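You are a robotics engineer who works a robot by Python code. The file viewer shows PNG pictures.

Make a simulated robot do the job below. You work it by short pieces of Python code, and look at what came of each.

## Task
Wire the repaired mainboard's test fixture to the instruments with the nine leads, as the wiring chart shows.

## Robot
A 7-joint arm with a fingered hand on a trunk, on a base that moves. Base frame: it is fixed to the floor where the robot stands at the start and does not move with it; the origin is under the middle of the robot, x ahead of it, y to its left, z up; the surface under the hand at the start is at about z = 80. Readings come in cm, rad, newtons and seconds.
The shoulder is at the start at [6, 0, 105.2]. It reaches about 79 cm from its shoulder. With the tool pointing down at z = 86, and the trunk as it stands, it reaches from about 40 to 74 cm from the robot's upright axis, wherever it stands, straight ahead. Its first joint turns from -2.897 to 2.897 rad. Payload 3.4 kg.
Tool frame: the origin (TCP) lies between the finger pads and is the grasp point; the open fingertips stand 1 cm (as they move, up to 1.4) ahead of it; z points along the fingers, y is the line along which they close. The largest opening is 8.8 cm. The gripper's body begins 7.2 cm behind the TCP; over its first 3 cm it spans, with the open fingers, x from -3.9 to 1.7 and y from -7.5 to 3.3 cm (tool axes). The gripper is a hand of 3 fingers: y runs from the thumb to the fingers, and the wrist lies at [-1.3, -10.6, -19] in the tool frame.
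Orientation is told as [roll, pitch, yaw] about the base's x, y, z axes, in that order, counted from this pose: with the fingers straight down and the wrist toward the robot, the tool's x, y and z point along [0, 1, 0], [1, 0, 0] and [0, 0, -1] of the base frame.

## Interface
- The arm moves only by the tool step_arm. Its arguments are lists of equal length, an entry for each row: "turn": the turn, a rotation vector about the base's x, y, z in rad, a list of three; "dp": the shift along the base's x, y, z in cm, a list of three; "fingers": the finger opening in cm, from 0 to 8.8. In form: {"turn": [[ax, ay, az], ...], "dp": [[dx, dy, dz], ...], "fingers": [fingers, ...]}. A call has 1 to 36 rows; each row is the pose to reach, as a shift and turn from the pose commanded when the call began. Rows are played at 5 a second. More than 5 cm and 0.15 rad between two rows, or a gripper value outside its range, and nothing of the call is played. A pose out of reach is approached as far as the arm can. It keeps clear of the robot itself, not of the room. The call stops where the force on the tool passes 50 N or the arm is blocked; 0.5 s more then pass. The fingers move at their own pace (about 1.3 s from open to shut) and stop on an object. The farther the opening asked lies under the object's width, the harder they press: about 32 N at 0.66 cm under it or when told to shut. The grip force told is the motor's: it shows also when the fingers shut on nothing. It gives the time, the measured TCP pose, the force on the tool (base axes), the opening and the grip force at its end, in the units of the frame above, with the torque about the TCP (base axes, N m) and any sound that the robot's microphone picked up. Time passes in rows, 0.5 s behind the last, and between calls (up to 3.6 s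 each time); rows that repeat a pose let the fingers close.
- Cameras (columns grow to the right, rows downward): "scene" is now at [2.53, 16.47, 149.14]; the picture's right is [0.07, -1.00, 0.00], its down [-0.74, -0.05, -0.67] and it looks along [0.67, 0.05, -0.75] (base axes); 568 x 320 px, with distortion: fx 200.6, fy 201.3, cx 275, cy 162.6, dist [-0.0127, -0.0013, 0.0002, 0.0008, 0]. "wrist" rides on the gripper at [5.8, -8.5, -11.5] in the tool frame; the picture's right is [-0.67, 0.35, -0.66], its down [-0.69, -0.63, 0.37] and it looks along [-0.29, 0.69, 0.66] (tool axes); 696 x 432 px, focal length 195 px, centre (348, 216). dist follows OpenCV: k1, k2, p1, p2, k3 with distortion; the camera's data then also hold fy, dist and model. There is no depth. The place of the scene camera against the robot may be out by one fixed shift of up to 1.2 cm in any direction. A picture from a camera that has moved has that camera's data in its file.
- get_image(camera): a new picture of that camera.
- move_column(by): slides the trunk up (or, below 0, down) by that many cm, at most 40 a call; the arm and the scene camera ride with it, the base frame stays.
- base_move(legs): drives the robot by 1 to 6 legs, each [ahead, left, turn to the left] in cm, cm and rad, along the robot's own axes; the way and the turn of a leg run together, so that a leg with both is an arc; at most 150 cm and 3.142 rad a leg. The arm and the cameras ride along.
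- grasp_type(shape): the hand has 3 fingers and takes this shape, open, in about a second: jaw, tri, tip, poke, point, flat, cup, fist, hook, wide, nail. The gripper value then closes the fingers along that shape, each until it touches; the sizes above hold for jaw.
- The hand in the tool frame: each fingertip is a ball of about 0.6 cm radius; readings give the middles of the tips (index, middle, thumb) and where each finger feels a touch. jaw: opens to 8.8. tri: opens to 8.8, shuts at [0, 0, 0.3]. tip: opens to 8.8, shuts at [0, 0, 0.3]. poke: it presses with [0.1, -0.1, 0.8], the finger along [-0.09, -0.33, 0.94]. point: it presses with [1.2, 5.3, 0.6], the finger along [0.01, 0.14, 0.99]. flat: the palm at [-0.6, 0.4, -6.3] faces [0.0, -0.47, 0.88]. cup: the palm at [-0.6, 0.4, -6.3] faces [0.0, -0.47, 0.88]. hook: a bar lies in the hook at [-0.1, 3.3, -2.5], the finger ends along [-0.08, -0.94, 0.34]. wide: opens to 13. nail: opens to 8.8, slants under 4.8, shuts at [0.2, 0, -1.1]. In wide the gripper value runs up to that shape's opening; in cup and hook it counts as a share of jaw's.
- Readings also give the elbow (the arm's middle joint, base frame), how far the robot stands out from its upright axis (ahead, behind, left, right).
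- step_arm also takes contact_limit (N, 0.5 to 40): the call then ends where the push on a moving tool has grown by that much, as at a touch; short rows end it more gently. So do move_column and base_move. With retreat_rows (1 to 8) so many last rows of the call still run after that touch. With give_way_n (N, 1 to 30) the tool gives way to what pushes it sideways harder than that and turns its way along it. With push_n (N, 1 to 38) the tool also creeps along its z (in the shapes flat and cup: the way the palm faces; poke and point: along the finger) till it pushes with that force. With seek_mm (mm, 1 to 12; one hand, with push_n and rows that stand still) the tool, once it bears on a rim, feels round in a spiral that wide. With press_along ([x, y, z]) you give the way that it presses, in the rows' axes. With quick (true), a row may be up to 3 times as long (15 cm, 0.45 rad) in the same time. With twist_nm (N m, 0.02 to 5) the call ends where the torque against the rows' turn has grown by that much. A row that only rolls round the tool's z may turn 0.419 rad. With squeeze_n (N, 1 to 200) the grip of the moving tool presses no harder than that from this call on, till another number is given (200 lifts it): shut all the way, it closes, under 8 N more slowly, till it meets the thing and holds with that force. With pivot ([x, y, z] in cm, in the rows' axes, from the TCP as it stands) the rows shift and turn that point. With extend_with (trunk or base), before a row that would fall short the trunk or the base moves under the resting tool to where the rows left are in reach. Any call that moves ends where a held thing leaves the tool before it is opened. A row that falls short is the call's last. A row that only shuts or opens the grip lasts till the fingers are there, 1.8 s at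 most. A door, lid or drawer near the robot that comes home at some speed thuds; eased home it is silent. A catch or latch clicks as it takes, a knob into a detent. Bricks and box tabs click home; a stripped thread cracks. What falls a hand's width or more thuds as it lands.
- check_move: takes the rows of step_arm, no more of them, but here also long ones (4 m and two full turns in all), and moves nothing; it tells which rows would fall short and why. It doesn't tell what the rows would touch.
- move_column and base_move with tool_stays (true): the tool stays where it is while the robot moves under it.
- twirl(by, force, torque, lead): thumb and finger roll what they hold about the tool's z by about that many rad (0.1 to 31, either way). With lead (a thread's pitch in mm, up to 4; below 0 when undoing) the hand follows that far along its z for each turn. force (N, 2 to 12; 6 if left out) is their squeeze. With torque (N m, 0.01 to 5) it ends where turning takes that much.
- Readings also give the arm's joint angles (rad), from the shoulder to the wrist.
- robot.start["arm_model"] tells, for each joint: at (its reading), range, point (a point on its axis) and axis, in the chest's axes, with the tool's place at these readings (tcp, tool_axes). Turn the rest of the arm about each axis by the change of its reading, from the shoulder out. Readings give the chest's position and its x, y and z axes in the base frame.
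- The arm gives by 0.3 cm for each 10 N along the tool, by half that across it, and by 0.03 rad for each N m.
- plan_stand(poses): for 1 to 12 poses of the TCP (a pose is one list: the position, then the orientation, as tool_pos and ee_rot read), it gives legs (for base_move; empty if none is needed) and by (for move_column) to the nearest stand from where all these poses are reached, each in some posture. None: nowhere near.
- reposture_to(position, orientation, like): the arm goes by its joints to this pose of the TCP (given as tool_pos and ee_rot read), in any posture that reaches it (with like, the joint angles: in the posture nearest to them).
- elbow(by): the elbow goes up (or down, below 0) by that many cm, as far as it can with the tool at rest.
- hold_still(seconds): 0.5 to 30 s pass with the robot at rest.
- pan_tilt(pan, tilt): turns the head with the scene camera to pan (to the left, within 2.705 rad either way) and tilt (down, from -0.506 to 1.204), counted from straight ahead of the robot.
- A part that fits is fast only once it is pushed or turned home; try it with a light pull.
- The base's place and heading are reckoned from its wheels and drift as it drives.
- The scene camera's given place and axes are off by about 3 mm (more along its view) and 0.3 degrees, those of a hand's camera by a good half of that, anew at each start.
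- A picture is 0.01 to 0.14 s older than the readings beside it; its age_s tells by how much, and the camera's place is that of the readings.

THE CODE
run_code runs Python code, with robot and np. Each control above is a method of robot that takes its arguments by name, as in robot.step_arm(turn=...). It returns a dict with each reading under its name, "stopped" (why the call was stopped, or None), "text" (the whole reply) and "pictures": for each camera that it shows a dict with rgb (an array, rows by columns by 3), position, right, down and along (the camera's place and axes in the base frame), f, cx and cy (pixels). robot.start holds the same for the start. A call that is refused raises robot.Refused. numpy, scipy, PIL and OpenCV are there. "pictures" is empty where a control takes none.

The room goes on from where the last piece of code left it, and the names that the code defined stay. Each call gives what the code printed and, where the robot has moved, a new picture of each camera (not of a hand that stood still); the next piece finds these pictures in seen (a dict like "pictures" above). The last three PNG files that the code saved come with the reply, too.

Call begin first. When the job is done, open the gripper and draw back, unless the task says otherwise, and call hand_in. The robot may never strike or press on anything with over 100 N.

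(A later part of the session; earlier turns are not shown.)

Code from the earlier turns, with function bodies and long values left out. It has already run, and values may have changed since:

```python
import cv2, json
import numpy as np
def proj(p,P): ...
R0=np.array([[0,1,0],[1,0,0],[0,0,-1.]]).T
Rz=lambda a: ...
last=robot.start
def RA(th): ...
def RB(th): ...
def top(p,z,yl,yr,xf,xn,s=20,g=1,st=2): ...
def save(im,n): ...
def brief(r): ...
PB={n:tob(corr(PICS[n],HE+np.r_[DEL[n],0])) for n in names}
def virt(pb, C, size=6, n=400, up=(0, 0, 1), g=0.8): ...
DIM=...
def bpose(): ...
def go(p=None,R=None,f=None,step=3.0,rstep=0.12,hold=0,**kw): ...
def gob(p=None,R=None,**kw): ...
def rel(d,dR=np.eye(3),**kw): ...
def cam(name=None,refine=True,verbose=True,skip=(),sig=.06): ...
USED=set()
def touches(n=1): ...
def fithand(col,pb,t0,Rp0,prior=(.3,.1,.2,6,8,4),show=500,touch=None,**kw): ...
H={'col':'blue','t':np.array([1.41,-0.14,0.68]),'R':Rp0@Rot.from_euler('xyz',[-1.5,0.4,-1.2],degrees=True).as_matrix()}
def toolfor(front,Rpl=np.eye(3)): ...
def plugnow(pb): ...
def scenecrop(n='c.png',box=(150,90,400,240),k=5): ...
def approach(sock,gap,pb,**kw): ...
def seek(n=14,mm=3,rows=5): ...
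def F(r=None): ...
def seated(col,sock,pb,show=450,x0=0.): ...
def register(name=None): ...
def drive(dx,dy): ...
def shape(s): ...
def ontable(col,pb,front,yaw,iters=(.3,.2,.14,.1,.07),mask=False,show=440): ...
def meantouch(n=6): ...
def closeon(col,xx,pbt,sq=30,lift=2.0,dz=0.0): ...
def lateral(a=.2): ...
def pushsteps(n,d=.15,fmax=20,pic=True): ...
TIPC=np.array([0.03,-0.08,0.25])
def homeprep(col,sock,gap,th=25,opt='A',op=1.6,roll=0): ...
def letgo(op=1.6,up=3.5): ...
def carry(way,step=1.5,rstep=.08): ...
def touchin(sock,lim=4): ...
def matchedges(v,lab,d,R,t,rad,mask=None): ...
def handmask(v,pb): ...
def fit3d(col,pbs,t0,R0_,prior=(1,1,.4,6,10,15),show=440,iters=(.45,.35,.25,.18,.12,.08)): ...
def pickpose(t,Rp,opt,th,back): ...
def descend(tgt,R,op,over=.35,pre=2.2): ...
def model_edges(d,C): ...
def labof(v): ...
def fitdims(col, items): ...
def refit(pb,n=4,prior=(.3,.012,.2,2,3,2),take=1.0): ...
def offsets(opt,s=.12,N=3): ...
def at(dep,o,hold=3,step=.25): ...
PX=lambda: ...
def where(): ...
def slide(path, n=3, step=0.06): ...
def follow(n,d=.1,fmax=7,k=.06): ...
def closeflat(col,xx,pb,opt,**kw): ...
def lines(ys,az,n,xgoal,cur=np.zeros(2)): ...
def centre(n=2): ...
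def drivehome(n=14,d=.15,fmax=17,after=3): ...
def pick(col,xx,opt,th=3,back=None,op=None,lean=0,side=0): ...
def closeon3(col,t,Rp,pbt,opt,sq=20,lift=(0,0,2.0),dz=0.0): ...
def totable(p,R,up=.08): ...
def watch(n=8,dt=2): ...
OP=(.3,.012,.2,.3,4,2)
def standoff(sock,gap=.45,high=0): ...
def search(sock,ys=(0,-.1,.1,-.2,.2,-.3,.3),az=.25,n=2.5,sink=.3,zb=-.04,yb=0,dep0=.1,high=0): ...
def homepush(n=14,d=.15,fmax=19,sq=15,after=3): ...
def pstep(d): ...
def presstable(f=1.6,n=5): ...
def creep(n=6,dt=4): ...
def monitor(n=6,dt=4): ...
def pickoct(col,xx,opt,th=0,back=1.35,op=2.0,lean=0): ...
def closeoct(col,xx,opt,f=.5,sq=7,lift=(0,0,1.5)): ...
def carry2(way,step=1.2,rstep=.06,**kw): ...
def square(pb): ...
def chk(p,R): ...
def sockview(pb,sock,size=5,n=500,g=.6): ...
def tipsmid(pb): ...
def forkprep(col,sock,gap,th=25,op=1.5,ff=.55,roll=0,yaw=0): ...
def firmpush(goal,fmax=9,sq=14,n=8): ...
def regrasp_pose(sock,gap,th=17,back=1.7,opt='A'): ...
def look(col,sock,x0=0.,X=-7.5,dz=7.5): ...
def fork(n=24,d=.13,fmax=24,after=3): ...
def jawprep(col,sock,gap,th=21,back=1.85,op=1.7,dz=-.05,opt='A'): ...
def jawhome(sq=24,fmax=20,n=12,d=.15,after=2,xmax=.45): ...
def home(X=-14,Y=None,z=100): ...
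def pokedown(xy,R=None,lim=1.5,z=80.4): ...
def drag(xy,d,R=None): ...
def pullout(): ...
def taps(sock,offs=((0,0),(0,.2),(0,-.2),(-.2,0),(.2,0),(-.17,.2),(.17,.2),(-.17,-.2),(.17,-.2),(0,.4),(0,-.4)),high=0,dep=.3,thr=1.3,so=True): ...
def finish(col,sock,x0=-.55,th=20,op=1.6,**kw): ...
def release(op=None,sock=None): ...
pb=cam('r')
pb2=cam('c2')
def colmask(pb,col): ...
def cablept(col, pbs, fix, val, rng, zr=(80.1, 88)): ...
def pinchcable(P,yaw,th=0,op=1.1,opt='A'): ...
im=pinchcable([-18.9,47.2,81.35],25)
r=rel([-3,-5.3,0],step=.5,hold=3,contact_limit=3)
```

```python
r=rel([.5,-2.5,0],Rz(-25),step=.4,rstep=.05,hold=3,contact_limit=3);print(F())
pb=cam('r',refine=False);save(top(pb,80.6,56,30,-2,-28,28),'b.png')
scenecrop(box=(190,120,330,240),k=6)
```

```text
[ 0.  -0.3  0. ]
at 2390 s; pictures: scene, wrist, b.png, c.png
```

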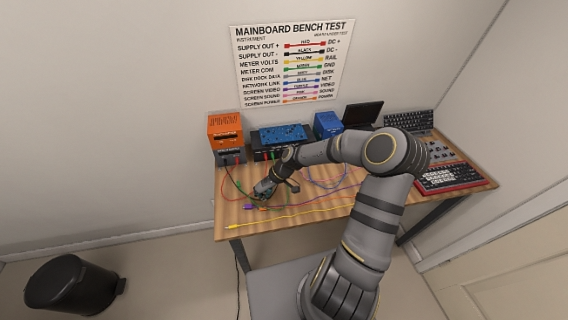

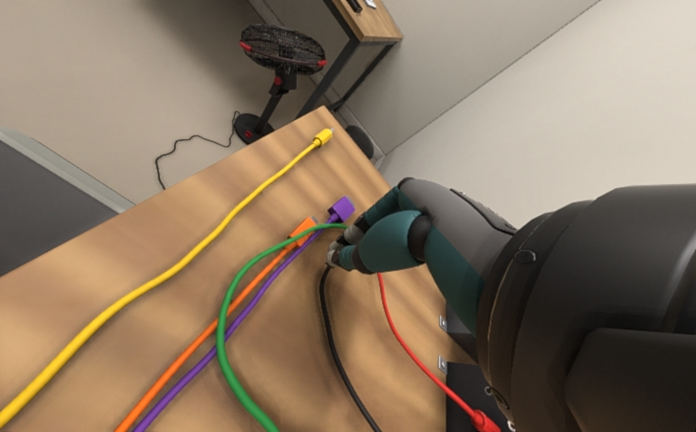

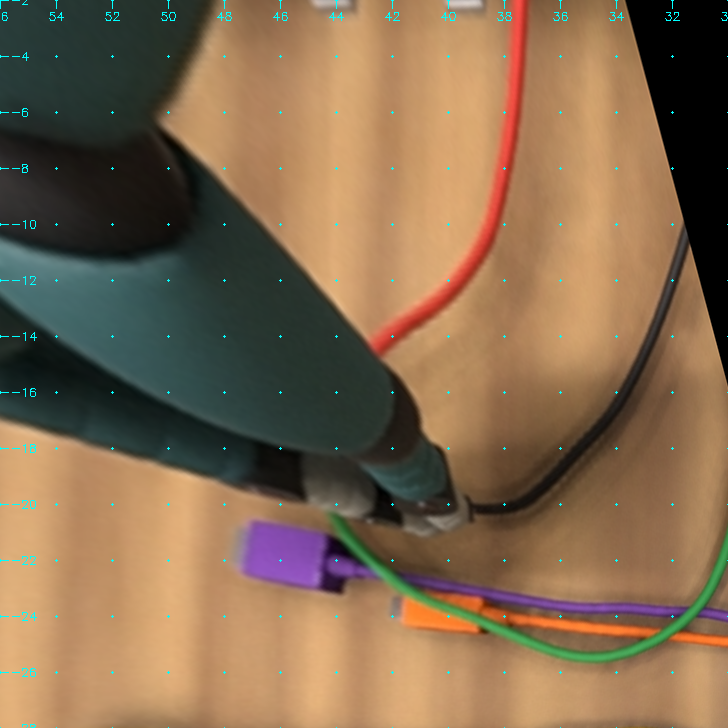

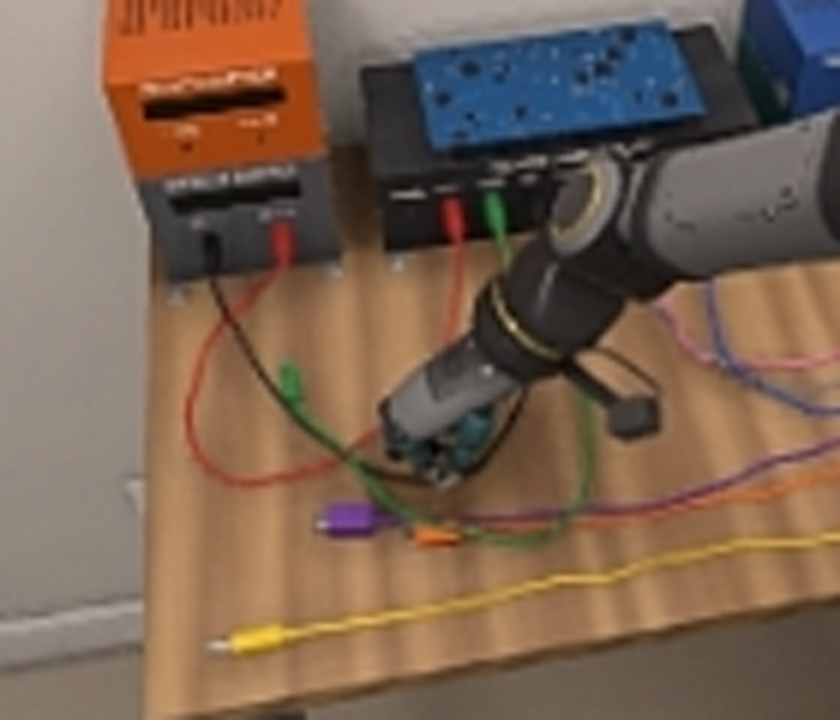

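```python
rel([0,0,7],step=1.5);shape('jaw');go(f=1.8,hold=6,squeeze_n=7)
brief(gob([-13,40,91],R0,hold=3));pb=cam('c1')
save(top(pb,80.6,56,36,-2,-22,44),'b.png')
brief(gob([-13,48,92],R0,hold=3));pb2=cam('c2')
save(top(pb2,80.6,56,36,-2,-22,44),'c.png')
```

```text
t2400.5 p[62.08, 39.9, 91.01] e[0.002, -0.007, -0.062] F[0.2, 0.6, 0.6] T[-0.03, 0.01, -0.03] w1.94 g0.1 q[-0.78, 0.291, -0.593, 2.096, -0.12, 0.173, 0.421] 
    mean force : [0.17, -0.85, 0.31]
cam fix [-0.076  0.046  0.023] ['RAIL', 'COM', 'VOLTS'] rms 0.09
t2401.8 p[62.52, 48.11, 92.13] e[0.0, -0.006, -0.064] F[0.2, 0.2, 0.0] T[-0.02, 0.01, -0.01] w1.94 g0.1 q[-1.073, 0.405, -0.719, 1.953, -0.159, 0.3, 0.661] 
    mean force : [-0.14, 0.08, 0.12]
cam fix [-0.063 -0.018 -0.071] ['COM', 'VOLTS'] rms 0.04
at 2402 s; pictures: scene, wrist, b.png, c.png
```

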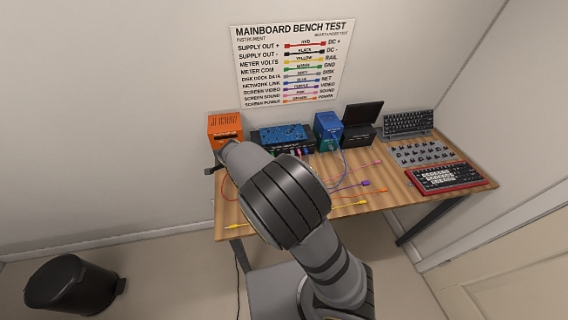

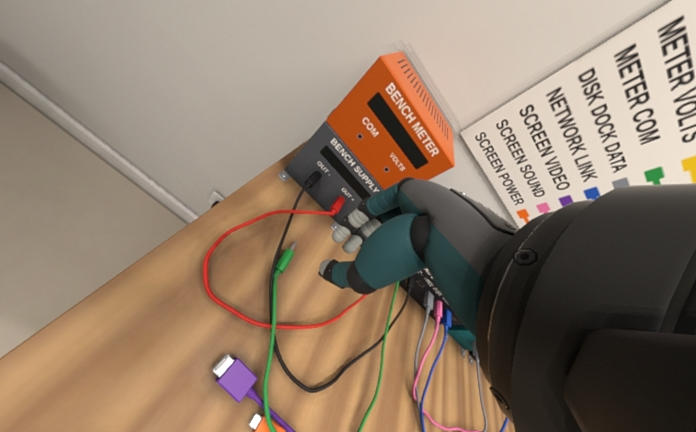

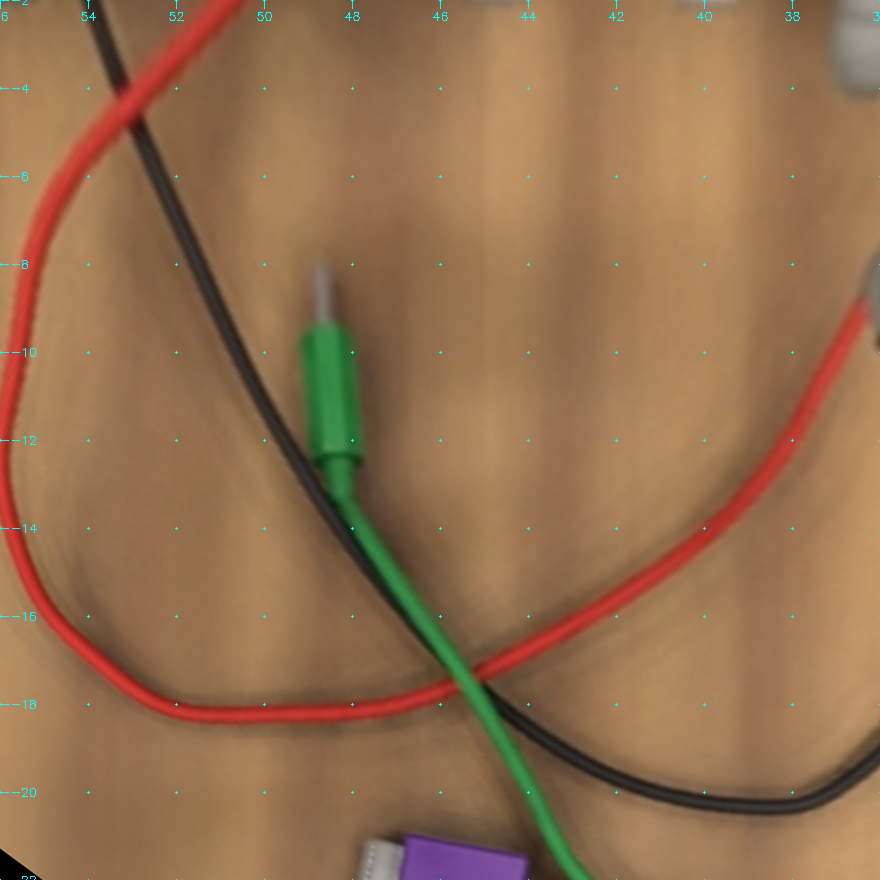

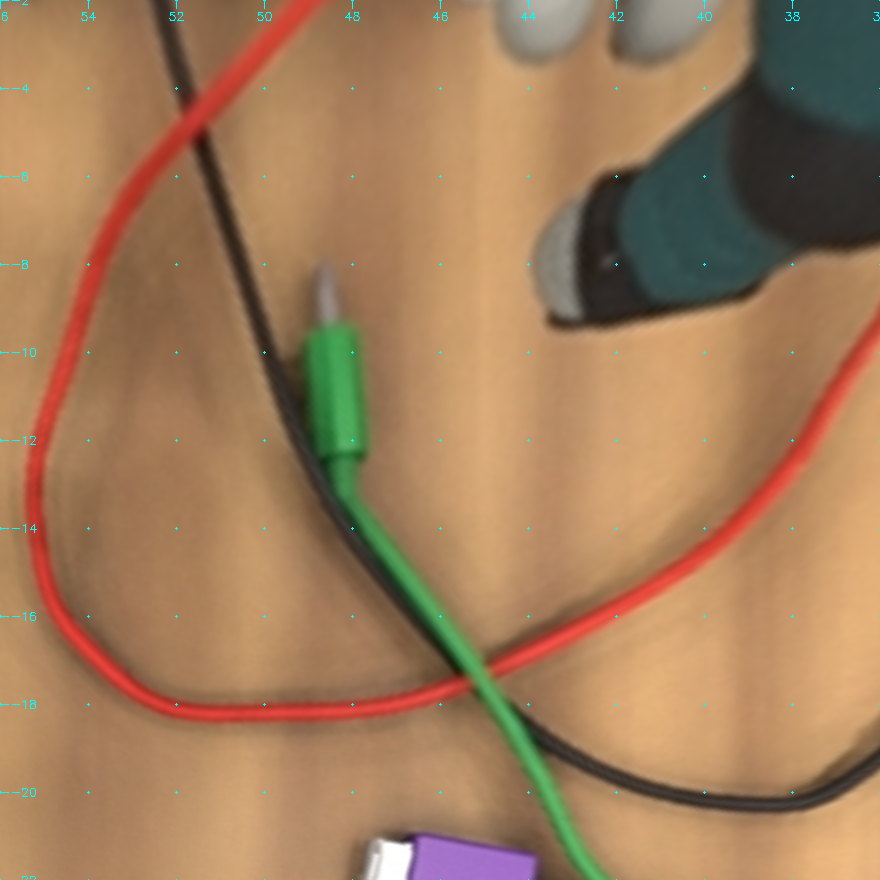

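```python
def drag(xy,d,R=None,z=80.4,fz=1.2):
    if last['shape']!='poke':shape('poke');go(hold=3)
    pb=pokedown(xy,R,lim=2,z=z)
    for i in range(6):
        r=rel([0,0,-.05],hold=3)
        if F()[2]>fz:break
    print('press',F());r=rel([d[0],d[1],0],step=.3,hold=2);print('dragged',F())
    rel([0,0,1],step=.3);rel([0,0,8],step=1.5)
def tojaw(f=1.9):
    if last['shape']=='poke':shape('flat')
    shape('jaw');go(hold=3);r=go(f=f,hold=7,squeeze_n=7);print(r['fingertips'])
drag([-11.0,48.45],[.5,-4],z=81.25)
rel([-4,0,2],step=2);tojaw()
brief(gob([-13,40,91],R0,hold=3));pb=cam('c1')
save(top(pb,80.6,56,36,-2,-22,44),'b.png')
```

```text
cam fix [-0.031  0.052  0.069] ['COM', 'VOLTS'] rms 0.05
STOPPED: stopped in row 7: the force on the tool changed by as much as was asked; the commanded pose now lies on the row's line, as far along as the tool got []
cam fix [-0.049  0.033  0.05 ] ['COM', 'VOLTS'] rms 0.07
tip [-10.95  48.39  81.28] [-0.3 -1.2  0.5] None [[0.2, -0.19, 0.22], [-0.78, -0.28, -4.0], [0.47, -0.25, -3.55]]
press [-0.1  0.1  1.8]
dragged [-0.3 -0.3 -0.5]
[[0.64, 1.48, 0.3], [-0.88, 1.51, 0.38], [-0.03, -1.65, 0.24]]
t2426.7 p[61.81, 40.17, 91.26] e[0.0, 0.002, -0.07] F[0.3, 0.0, -0.8] T[-0.01, -0.05, -0.02] w1.97 g0.0 q[-0.771, 0.284, -0.578, 2.091, -0.173, 0.195, 0.475] 
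    mean force : [0.1, 0.11, 0.07]
cam fix [-0.067  0.065 -0.032] ['RAIL', 'COM', 'VOLTS'] rms 0.08
at 2427 s; pictures: scene, wrist, b.png
```

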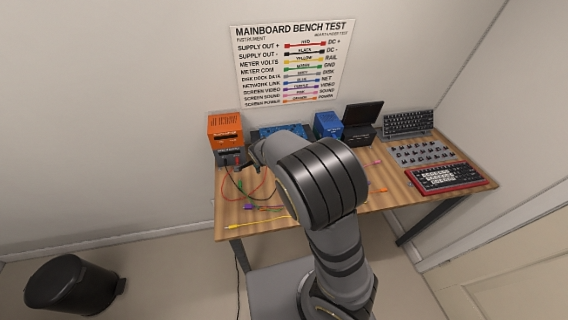

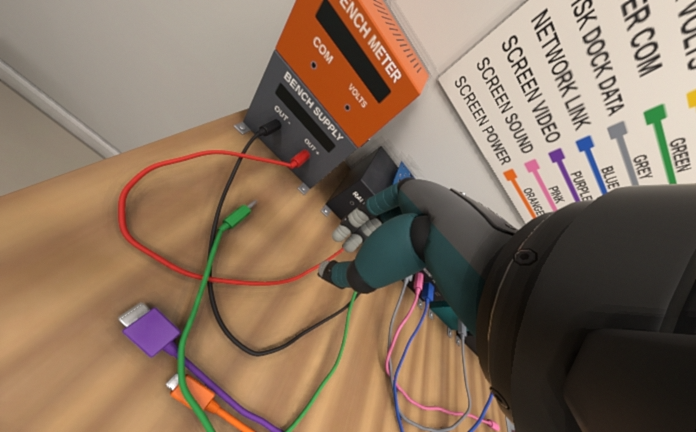

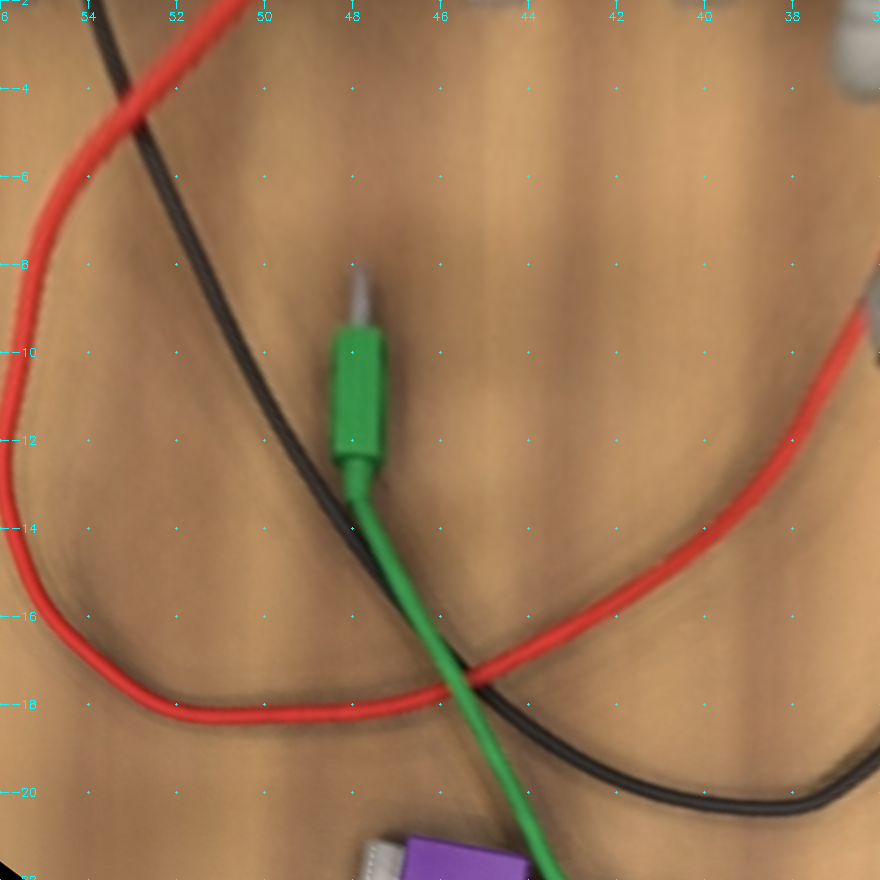

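```python
R=RA(2);tg=np.array([-10.15,47.75,81.25])
brief(gob(tg+[0,0,7],R));gob(tg+[0,0,3.5],R,step=1,hold=3,contact_limit=3);pb=cam('hp')
r=rel(tg-pb['tp'],step=.3,contact_limit=3,hold=2);brief(r);pb=cam('hp');a=virt(pb,[-10.8,48.3,80.8],7,500)[0]
r=rel([0,-3.0,0],step=.3,contact_limit=3,hold=2);pb=cam('hp');b=virt(pb,[-10.8,45.5,80.8],7,500)[0];save(np.hstack([a,b]),'a.png')
rel([0,.3,0],step=.3);rel([0,0,4],step=.6,hold=2);pb=cam('c1');save(top(pb,80.6,56,36,-2,-22,44),'b.png')
```

```text
t2430.1 p[65.26, 47.62, 88.25] e[-0.036, 0.002, 1.503] F[-0.5, 0.6, 0.5] T[0.01, 0.01, -0.02] w1.97 g0.0 q[0.45, 0.934, 0.871, 1.429, -0.045, 0.838, -1.391] 
t2435.5 p[65.27, 47.42, 81.19] e[-0.036, 0.002, 1.503] F[0.0, -0.8, 1.0] T[0.01, 0.0, 0.0] w1.98 g0.1 q[0.421, 1.086, 0.812, 1.419, -0.086, 0.723, -1.459] 
    mean force : [0.04, 0.54, 0.49]
cam fix [-0.03   0.182 -0.109] ['RAIL'] rms 0.02
at 2441 s; pictures: scene, wrist, a.png, b.png
```

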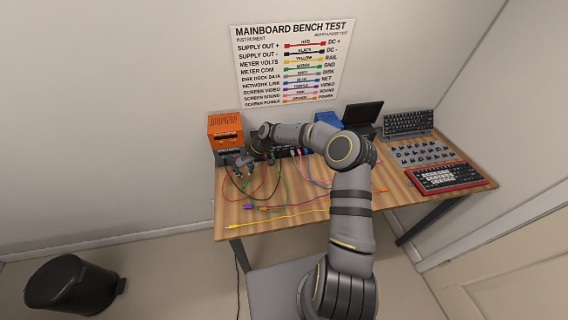

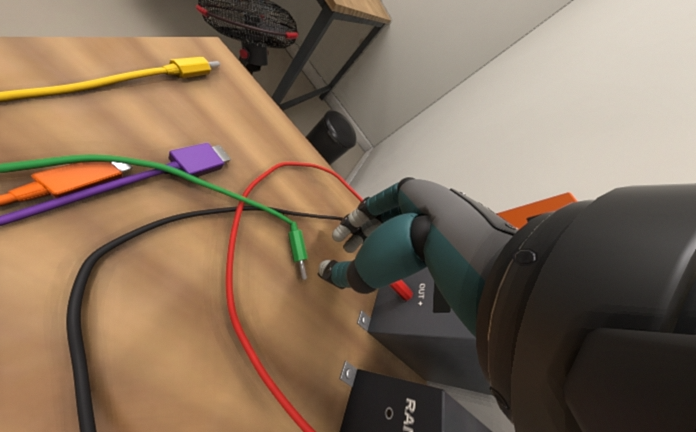

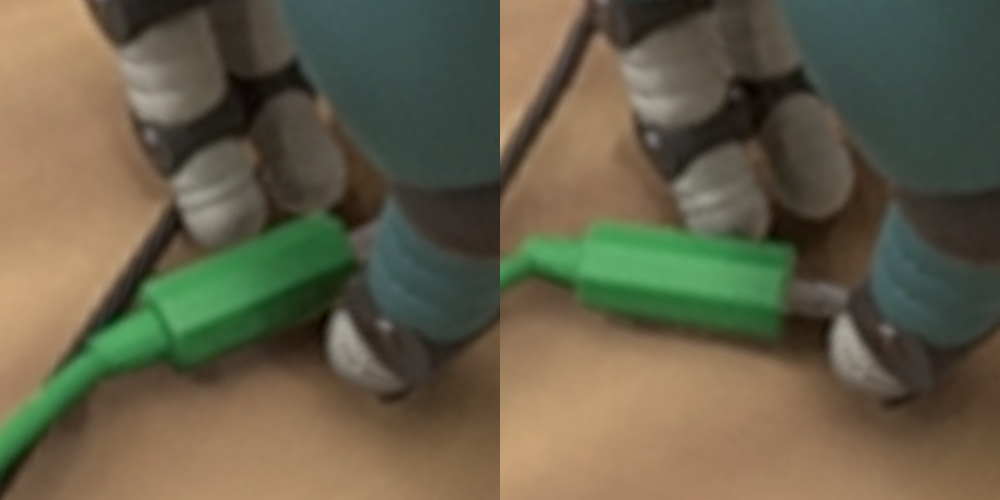

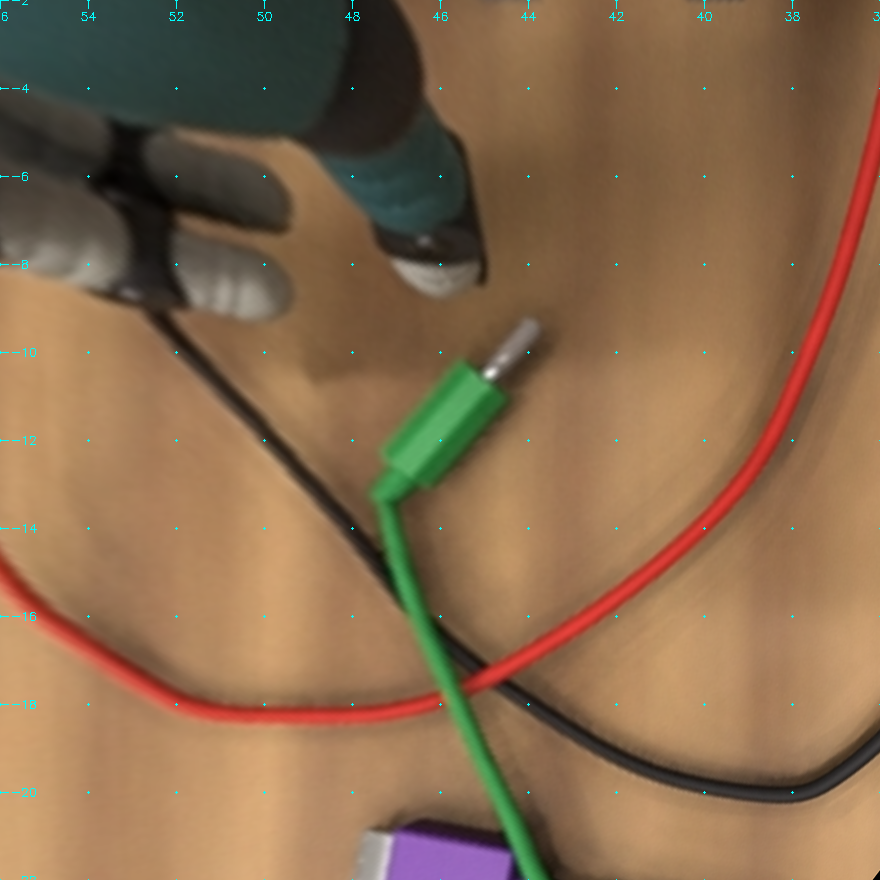

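```python
xx,im=ontable('green',pb,[-10.6,45.05],-42)
x3,im=pickoct('green',xx,'A',th=3,back=1.75,op=1.9);save(im,'b.png')
im=closeoct('green',x3,'A',f=.3);H['roll']=0;save(im,'a.png')
if last.get('touch') and abs(H['t'][2]-.45)<.25:
    ok=carry2([(-10.5,45.5,88,-35),(-9,50,94,-10),(-6,52.86,93.8,0)],contact_limit=4)
    im2=refit(None,3,prior=OP);save(np.hstack([im,im2]),'a.png')
    if ok:ok=taps('COM');print(ok)
```

```text
green on table [-10.61  44.94  80.03 -40.71] err 0.046
t2442.8 p[63.53, 46.1, 85.96] e[-0.053, 0.0, 0.793] F[0.6, -0.3, 0.0] T[-0.01, 0.01, -0.01] w2.0 g0.0 q[0.367, 0.611, 0.642, 1.899, 0.131, 0.195, -0.862] 
cam fix [-0.09   0.155  0.128] ['RAIL', 'COM'] rms 0.04
STOPPED: stopped in row 12: the force on the tool changed by as much as was asked; the commanded pose now lies on the row's line, as far along as the tool got []
t2448.7 p[63.6, 45.94, 81.13] e[-0.055, 0.0, 0.793] F[-0.6, -0.1, 3.2] T[0.01, -0.02, -0.03] w1.86 g0.0 q[0.346, 0.752, 0.609, 1.883, 0.091, 0.087, -0.897] STOP: stopped in row 12: the force on the tool changed by as much as was asked; the commanded pose now lies on the row's line, as far along as the tool got
    touch : [[0.76, 1.63, 0.98], None, None]
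    stopped in row 12 : the force on the tool changed by as much as was asked; the commanded pose now lies on the row's line, as far along as the tool got
cam fix [-0.086  0.096 -0.032] ['COM', 'VOLTS'] rms 0.11
tool [-11.758  46.179  81.057] aim [-11.949  46.096  81.13 ]
green on table [-10.58  44.93  80.03 -40.86] err 0.037
STOPPED: stopped in row 5: the held thing left the tool; the commanded pose is now the measured one []
pressed [-0.5  0.3  5.4] 1.44 [[0.79, 1.44, 0.97], None, [0.37, -1.8, 1.05]] tp [-11.89  46.3   81.06] tips [[-11.44, 47.59, 80.66], [-10.28, 46.74, 80.77], [-12.92, 45.1, 80.75]]
green on table [-10.49  45.2   80.03 -36.97] err 0.03
plug in tool [-1.75  0.06  0.52]
t2454.4 p[63.58, 45.98, 81.1] e[-0.053, -0.002, 0.795] F[-0.4, -0.7, 6.0] T[0.01, 0.01, -0.03] w0.89 g7.0 q[0.344, 0.756, 0.607, 1.88, 0.089, 0.087, -0.897] 
    mean force : [-0.13, 0.01, 5.43]
    touch : [[0.67, 0.74, 0.59], [-0.94, 0.61, 0.23], [0.15, -0.81, 0.34]]
tp [-11.75  46.2   81.04] tips [[-11.5, 47.38, 80.68], [-10.38, 46.39, 80.78], [-12.46, 45.38, 80.71]]
t2455.7 p[63.48, 46.02, 82.33] e[-0.054, 0.0, 0.793] F[-0.4, 0.5, 0.0] T[0.01, 0.0, 0.01] w0.89 g7.3 q[0.36, 0.714, 0.623, 1.894, 0.096, 0.115, -0.888] 
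    touch : [[0.44, 0.55, 0.29], [-0.86, 0.56, 0.29], [0.03, -0.72, 0.32]]
expected [-1.58  0.05  0.5 ]
touch [[0.52, 0.61, 0.33], [-0.87, 0.62, 0.29], [0.01, -0.71, 0.31]] w 0.88
in hand: shift [ 0.09  0.   -0.13] roll,pitch,yaw [-0.   4.2 -2.8] front [-1.66  0.02  0.63] err 0.039
(-10.5, 45.5, 88, -35) F [-0.1 -1.3 -0.4] w 0.88 7.4 q [0.389, 0.546, 0.688, 1.916, 0.091, 0.218, -0.892]
(-9, 50, 94, -10) F [-0.2 -0.   0.5] w 0.88 7.5 q [0.45, 0.682, 0.888, 1.597, 0.023, 0.653, -1.183]
(-6, 52.86, 93.8, 0) F [ 0.8 -0.9  0.1] w 0.86 6.9 q [0.295, 0.876, 0.857, 1.281, -0.054, 0.853, -1.278]
touch [[0.49, 0.6, 0.34], [-0.91, 0.63, 0.31], [0.03, -0.7, 0.3]] w 0.85
in hand: shift [-0.06  0.    0.04] roll,pitch,yaw [-0.  -1.7 -1.3] front [-1.6  -0.06  0.58] err 0.036
cam fix [-0.057 -0.032 -0.041] ['COM', 'VOLTS'] rms 0.07
move [ 4.22 -0.14 -0.45]
cam fix [-0.157  0.143  0.004] ['VOLTS'] rms 0.02
standoff (array([-1.982, 52.861, 93.264]), array([ 0.167, -0.198,  0.163])) F [ 0.4 -0.  -0.3] [[0.48, 0.58, 0.39], [-0.86, 0.46, 0.32], [0.05, -0.72, 0.42]]
[0. 0.] [-1.42 52.9  93.19] [-3.  -0.2 -0.2] 0.81
[0.  0.2] [-1.49 52.87 93.45] [-3.   0.2 -0.1] 0.79
[ 0.  -0.2] [-1.38 52.86 93.19] [-0.8  0.8 -0.5] 0.79
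True
at 2480 s; pictures: scene, wrist, b.png, a.png
```

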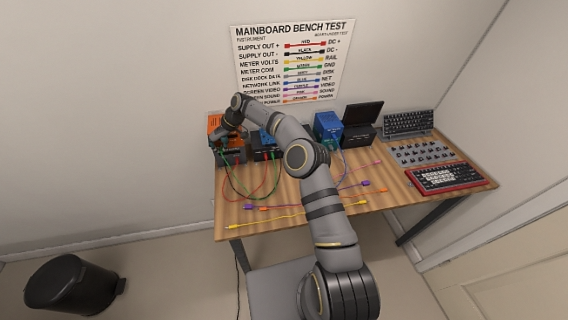

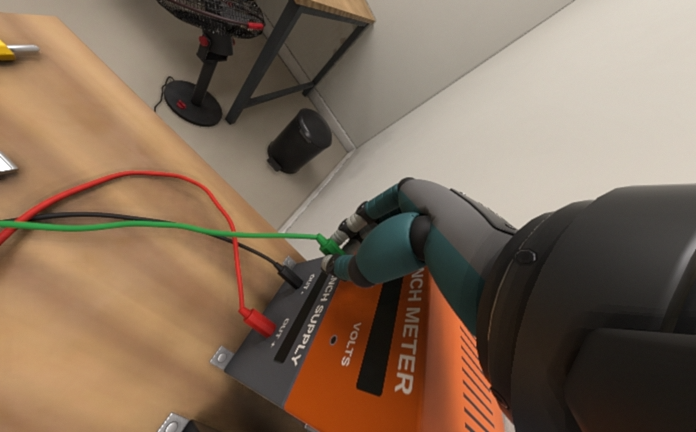

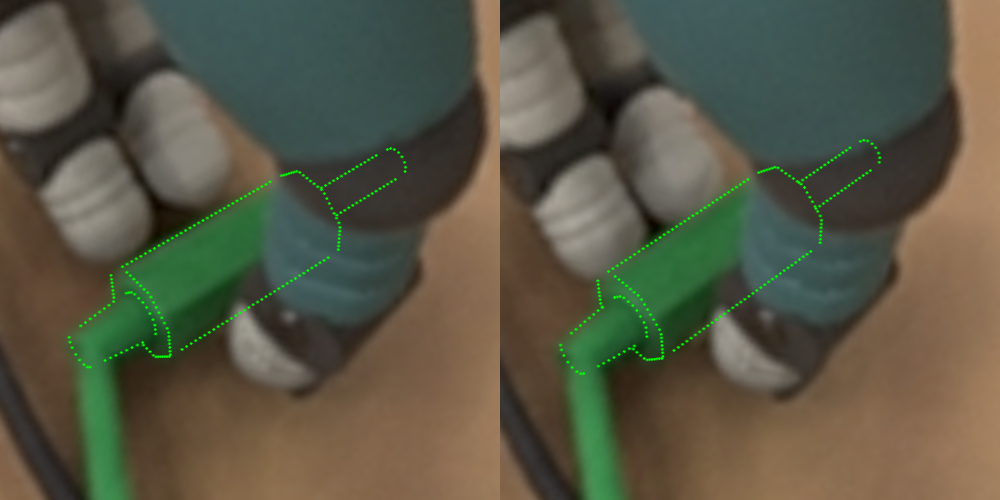

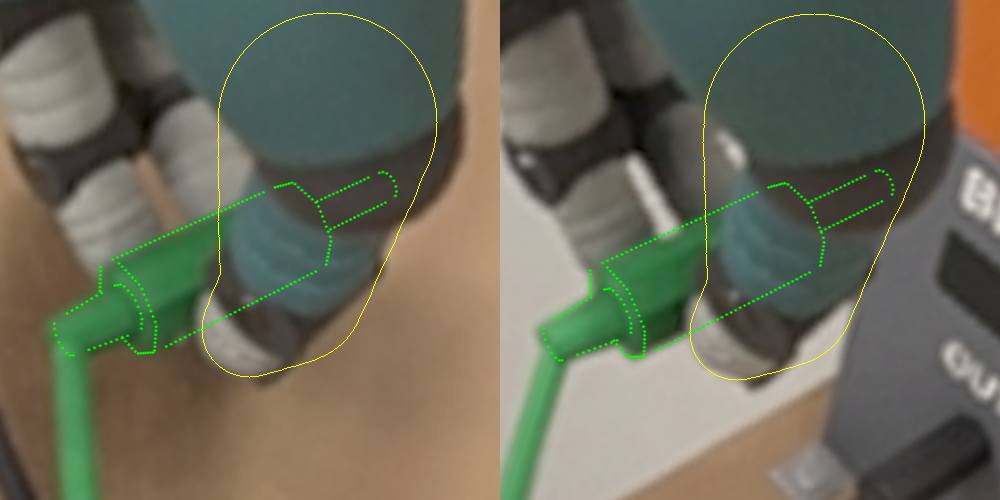

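```python
firmpush(-.7,fmax=6.5,sq=11)
im=refit(None,2,prior=OP);save(im,'a.png');print(where())
o=lateral(.2)
```

```text
0 [-1.18 52.86 93.07] [-0.8  0.9 -0.4] [0.02, 0.03, 0.03] 0.85 11.3 
1 [-1.06 52.88 93.11] [-2.9  0.2 -0.7] [-0.01, 0.0, 0.04] 0.86 11.7 
2 [-0.9  52.89 92.98] [-3.3  0.6  0. ] [-0.01, 0.02, 0.01] 0.86 11.1 
3 [-0.85 52.9  93.08] [-5.3  0.5 -1.2] [0.01, 0.03, 0.03] 0.86 11.0 
4 [-0.61 52.92 92.98] [-4.   0.2 -0.6] [0.01, 0.0, 0.01] 0.86 11.7 
eased [-1.2  0.3 -0.5] [-0.644 52.851 93.081]
touch [[0.5, 0.58, 0.44], [-0.94, 0.6, 0.34], [-0.04, -0.71, 0.44]] w 0.75
in hand: shift [0.01 0.   0.11] roll,pitch,yaw [-0.  -1.8  0.7] front [-1.62 -0.11  0.48] err 0.056
[-0.648 52.819 93.187]
Y+,Y-,Z+,Z-,0: [-0.6 -1.  -0.3] [ 1.2  1.8 -0.2] [ 0.2  1.  -0.8] [0.5 0.7 1.7] [-0.   0.5  0. ]
at 2490 s; pictures: scene, wrist, a.png
```

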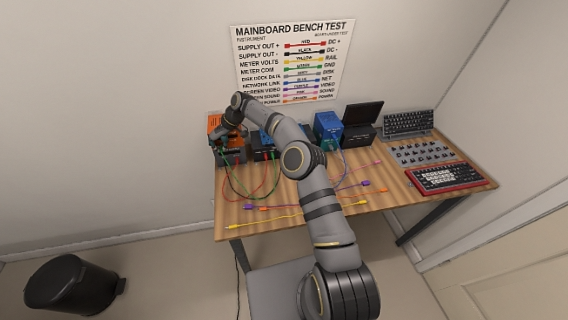

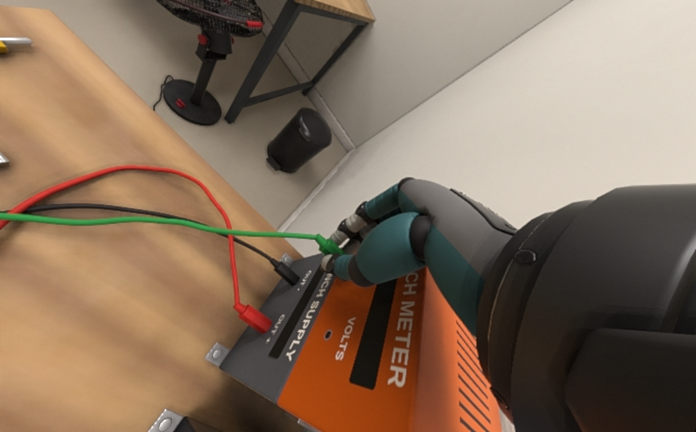

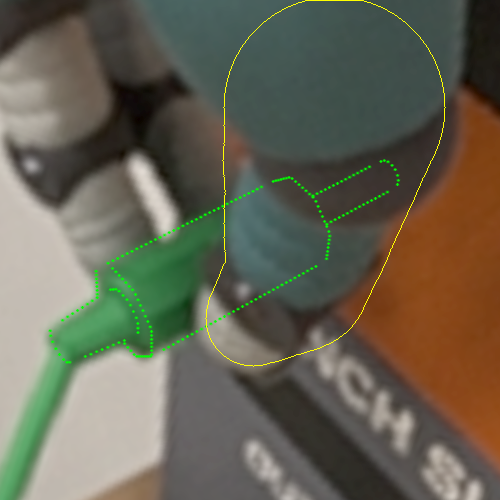

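```python
g=finish('green','COM',-.7,th=15,op=1.7)
```

```text
relaxed [ 0.2  0.7 -0.3]
open [ 0.1  0.2 -0.1] None
t2500.8 p[67.67, 45.7, 100.74] e[-0.52, -0.146, -0.069] F[-0.3, 0.2, -0.2] T[0.01, 0.0, -0.01] w1.37 g0.1 q[-0.675, 0.459, -0.147, 1.569, -1.014, 0.93, 1.035] 
    mean force : [-0.15, 0.04, 0.27]
cam fix [-0.033  0.031 -0.084] ['VOLTS'] rms 0.03
green COM gap 0.94 off [-0.04  0.01] turn [-0.9 -2.4  0. ] err 0.053
t2504.2 p[71.31, 52.43, 98.16] e[-0.259, -0.001, 1.502] F[0.8, -0.8, 0.0] T[-0.01, -0.03, -0.01] w1.37 g0.0 q[0.288, 0.892, 0.925, 1.147, -0.164, 0.888, -1.285] 
cam fix [-0.147  0.116 -0.029] ['VOLTS'] rms 0.02
cam fix [-0.109  0.137  0.008] ['VOLTS'] rms 0.02
err [-0.07 -0.01  0.05]
grip 0.82 7.1 [[0.64, 0.65, 0.41], [-0.82, 0.7, 0.47], [0.01, -0.59, 0.37]] [0.3 0.1 0. ]
cam fix [0.007 0.002 0.009] ['VOLTS'] rms 0.0
[-1.787  0.001  0.609]
centre [ 0.9 -0.   0.2] -> [ 0.6 -0.6  0.2]
0 [-0.9  52.88 93.36] [-1.4  0.  -0.7] [0.01, -0.01, 0.08] 0.77 20.6 
1 [-0.77 52.79 93.4 ] [-0.6 -1.7  0.6] [0.0, -0.02, -0.04] 0.68 19.3 
2 [-0.75 52.97 93.38] [-3.9  1.6  1.3] [0.02, -0.01, 0.04] 0.67 16.5 
3 [-0.62 52.83 93.51] [-4.2 -1.1  2.1] [-0.04, 0.01, 0.0] 0.67 17.4 
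4 [-0.58 52.87 93.46] [-5.8  0.2  1.2] [0.04, -0.02, -0.01] 0.68 19.1 
5 [-0.23 52.79 93.54] [-3.1 -1.   4. ] [-0.01, -0.01, -0.16] 0.64 19.1 
6 [-0.45 52.89 93.62] [-8.3 -1.   3.7] [0.04, 0.02, 0.04] 0.64 17.2 
7 [-0.43 52.89 93.61] [-10.3  -0.4   4.6] [-0.03, 0.05, 0.03] 0.64 16.5 
8 [-0.16 52.88 93.67] [-9.   1.4  5.4] [0.02, 0.05, -0.06] 0.64 17.2 
9 [-0.11 52.91 93.68] [-11.7  -1.4   3.8] [0.0, 0.04, 0.0] 0.65 16.9 
10 [-0.04 52.89 93.73] [-14.2  -2.2   3.9] [0.01, 0.06, -0.02] 0.64 17.5 
11 [ 0.2  52.94 93.71] [-14.2  -0.1   5.8] [0.05, 0.06, 0.0] 0.68 18.0 
eased [-4.8 -0.6  4.7] [ 0.054 52.883 93.741]
relaxed [ 0.5 -0.2  7.1]
open [-0.  -0.2  0.5] None
t2537.8 p[67.77, 45.6, 100.94] e[-0.523, -0.14, -0.065] F[0.3, -0.1, -0.5] T[0.0, 0.01, 0.03] w1.64 g0.2 q[-0.667, 0.463, -0.14, 1.555, -1.004, 0.935, 1.012] 
    mean force : [-0.3, -0.67, 0.42]
cam fix [ 0.006  0.135 -0.146] ['VOLTS'] rms 0.04
green COM gap 0.37 off [-0.02 -0.  ] turn [-0.7  0.1 -0.8] err 0.031
at 2538 s; pictures: scene, wrist, b.png, a.png
```

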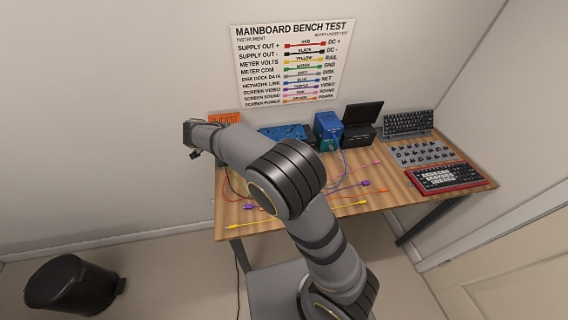

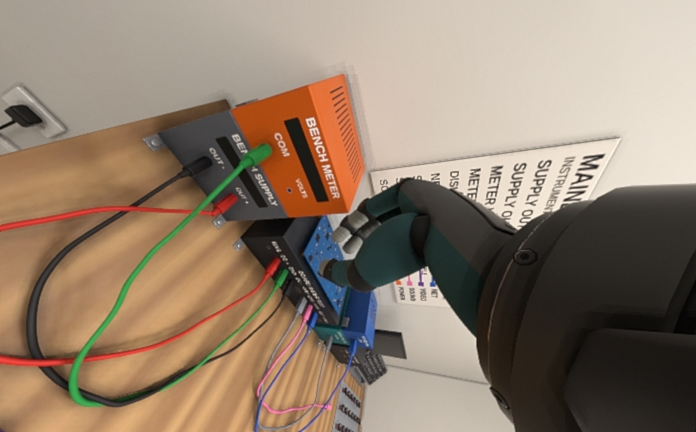

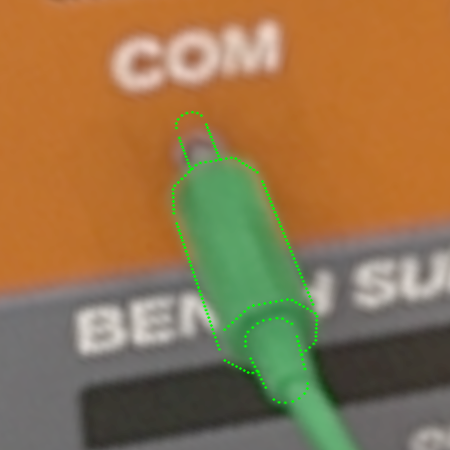

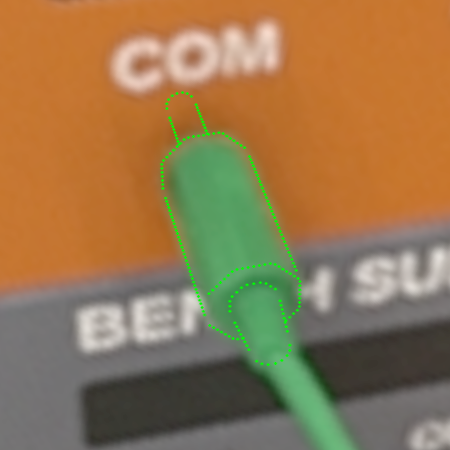

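```python
def forkcentre():
    for i in range(2):
        T=[]
        for k in range(3):
            r=rel([0,0,0],hold=1);t=r.get('touch')
            if t and t[0] and t[2]:T.append([t[0],t[2]])
        if not T:print('no touch');return
        m=np.mean(T,(0,1));tp,tR=bpose();off=tR@(m-TIPC);print('touch off',off.round(2),F())
        if abs(off[2])<.07:return
        rel([0,0,np.clip(off[2]*1.3,-.25,.25)],hold=2)
def forkhome(col,sock,g,**kw):
    if forkprep(col,sock,g,**kw):
        forkcentre();sn=fork();letgo(1.5);g,im=look(col,sock,-.2);save(im,'a.png');return g
g=forkhome('green','COM',g)
```

```text
t2541.2 p[70.24, 52.57, 98.6] e[-0.44, 0.004, 1.503] F[0.6, 1.2, 1.2] T[0.06, 0.01, 0.04] w1.64 g0.0 q[0.445, 0.798, 1.056, 1.435, -0.29, 0.627, -1.258] 
cam fix [-0.188  0.137 -0.076] ['VOLTS'] rms 0.03
cam fix [-0.051  0.102 -0.001] ['VOLTS'] rms 0.02
err [ 0.15  0.01 -0.05]
fork 0.44 1.3 [[0.1, 0.26, 0.47], None, [-0.01, -0.34, 0.25]] [-0.1 -0.2  0.2]
touch off [ 0.11  0.06 -0.13] [-1.7 -0.2  2. ]
touch off [ 0.03  0.06 -0.04] [-1.8 -1.1  2.2]
0:[-2.0, -0.6, 2.1] 1:[-1.6, -0.4, 0.2] 2:[-1.9, -0.2, -0.2] 3:[-3.1, -0.2, 0.4] 4:[-4.3, -0.7, 0.2] 5:[-6.0, -0.7, 0.6] 6:[-8.5, -1.2, -0.2] 7:[-10.5, -0.3, 0.2] 8:[-12.4, -0.1, -0.0] 9:[-9.7, -0.3, -0.3]snap 10:[-9.5, -0.2, -0.0] 11:[-12.4, -0.8, 0.2] 12:[-14.3, 0.1, 0.9]
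0.2 [[-0.1, 0.51, 0.39], None, [0.0, -0.66, 0.42]]
cam fix [-0.097  0.048 -0.096] ['VOLTS'] rms 0.02
tips [array([-2.79, 53.89, 92.96]), array([-2.95, 52.3 , 92.79])]
relaxed [-1.4  0.9  0.4]
t2571.1 p[71.81, 52.29, 96.86] e[-0.437, 0.006, 1.502] F[-0.2, 0.2, 0.0] T[-0.02, 0.01, 0.03] w1.15 g0.1 q[0.405, 0.864, 1.019, 1.374, -0.305, 0.623, -1.286] 
t2575.8 p[67.88, 45.56, 100.86] e[-0.525, -0.142, -0.065] F[0.4, 0.3, 0.7] T[0.01, -0.01, 0.01] w1.15 g0.1 q[-0.723, 0.468, -0.213, 1.555, -0.97, 0.913, 1.0] 
    mean force : [-0.26, -0.19, -0.27]
cam fix [0.033 0.021 0.028] ['VOLTS'] rms 0.02
green COM gap 0.01 off [-0.01 -0.  ] turn [0.2 0.3 0.1] err 0.05
at 2576 s; pictures: scene, wrist, a.png
```

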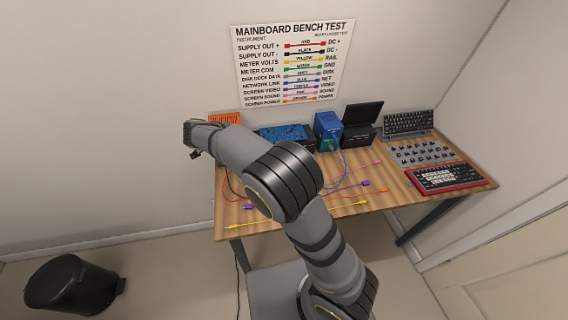

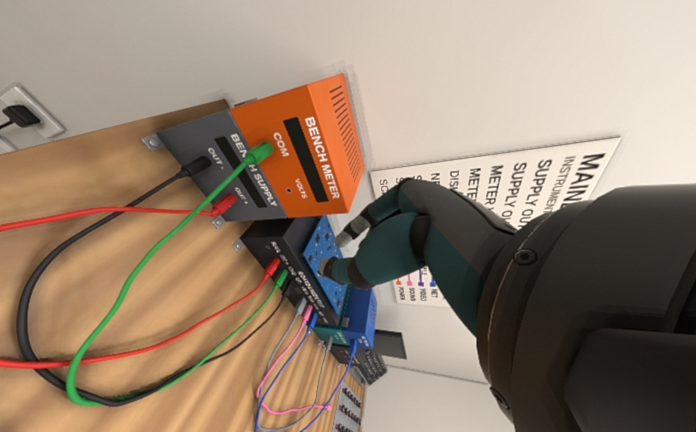

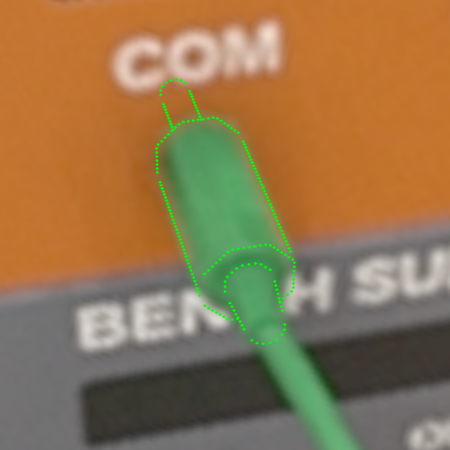

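```python
home(Y=38);tojaw(2.6)
brief(gob([-17,38,90],R0,hold=3));pb=cam('c1');save(top(pb,80.6,56,28,-12,-33,32),'b.png')
brief(gob([-18,45,89],R0,hold=3));pb2=cam('c2')
scenecrop(box=(190,100,420,240),k=5)
```

```text
t2578.9 p[60.79, 38.19, 99.94] e[-0.002, -0.002, -0.065] F[-0.7, 0.4, 0.2] T[-0.02, 0.03, -0.03] w1.15 g0.0 q[-0.421, 0.021, -0.237, 2.047, -0.311, 0.459, 0.471] 
[[0.51, 1.91, 0.31], [-0.92, 1.93, 0.31], [0.02, -1.97, 0.23]]
t2585.3 p[57.82, 38.37, 90.14] e[-0.002, -0.001, -0.065] F[-1.1, -0.4, -0.3] T[-0.03, -0.03, -0.03] w2.68 g0.1 q[-0.574, 0.14, -0.374, 2.286, -0.857, 0.147, 1.086] 
    mean force : [0.11, -0.16, -0.15]
cam fix [-0.06   0.075  0.04 ] ['RAIL', 'VOLTS'] rms 0.14
t2586.5 p[57.26, 45.42, 89.11] e[-0.002, -0.001, -0.065] F[0.3, 0.1, 0.6] T[-0.02, -0.03, -0.05] w2.68 g0.0 q[-0.834, 0.229, -0.417, 2.225, -1.023, 0.241, 1.454] 
    mean force : [-0.03, 0.51, 0.17]
cam fix [ 0.002 -0.016  0.012] ['VOLTS'] rms 0.01
at 2587 s; pictures: scene, wrist, b.png, c.png
```

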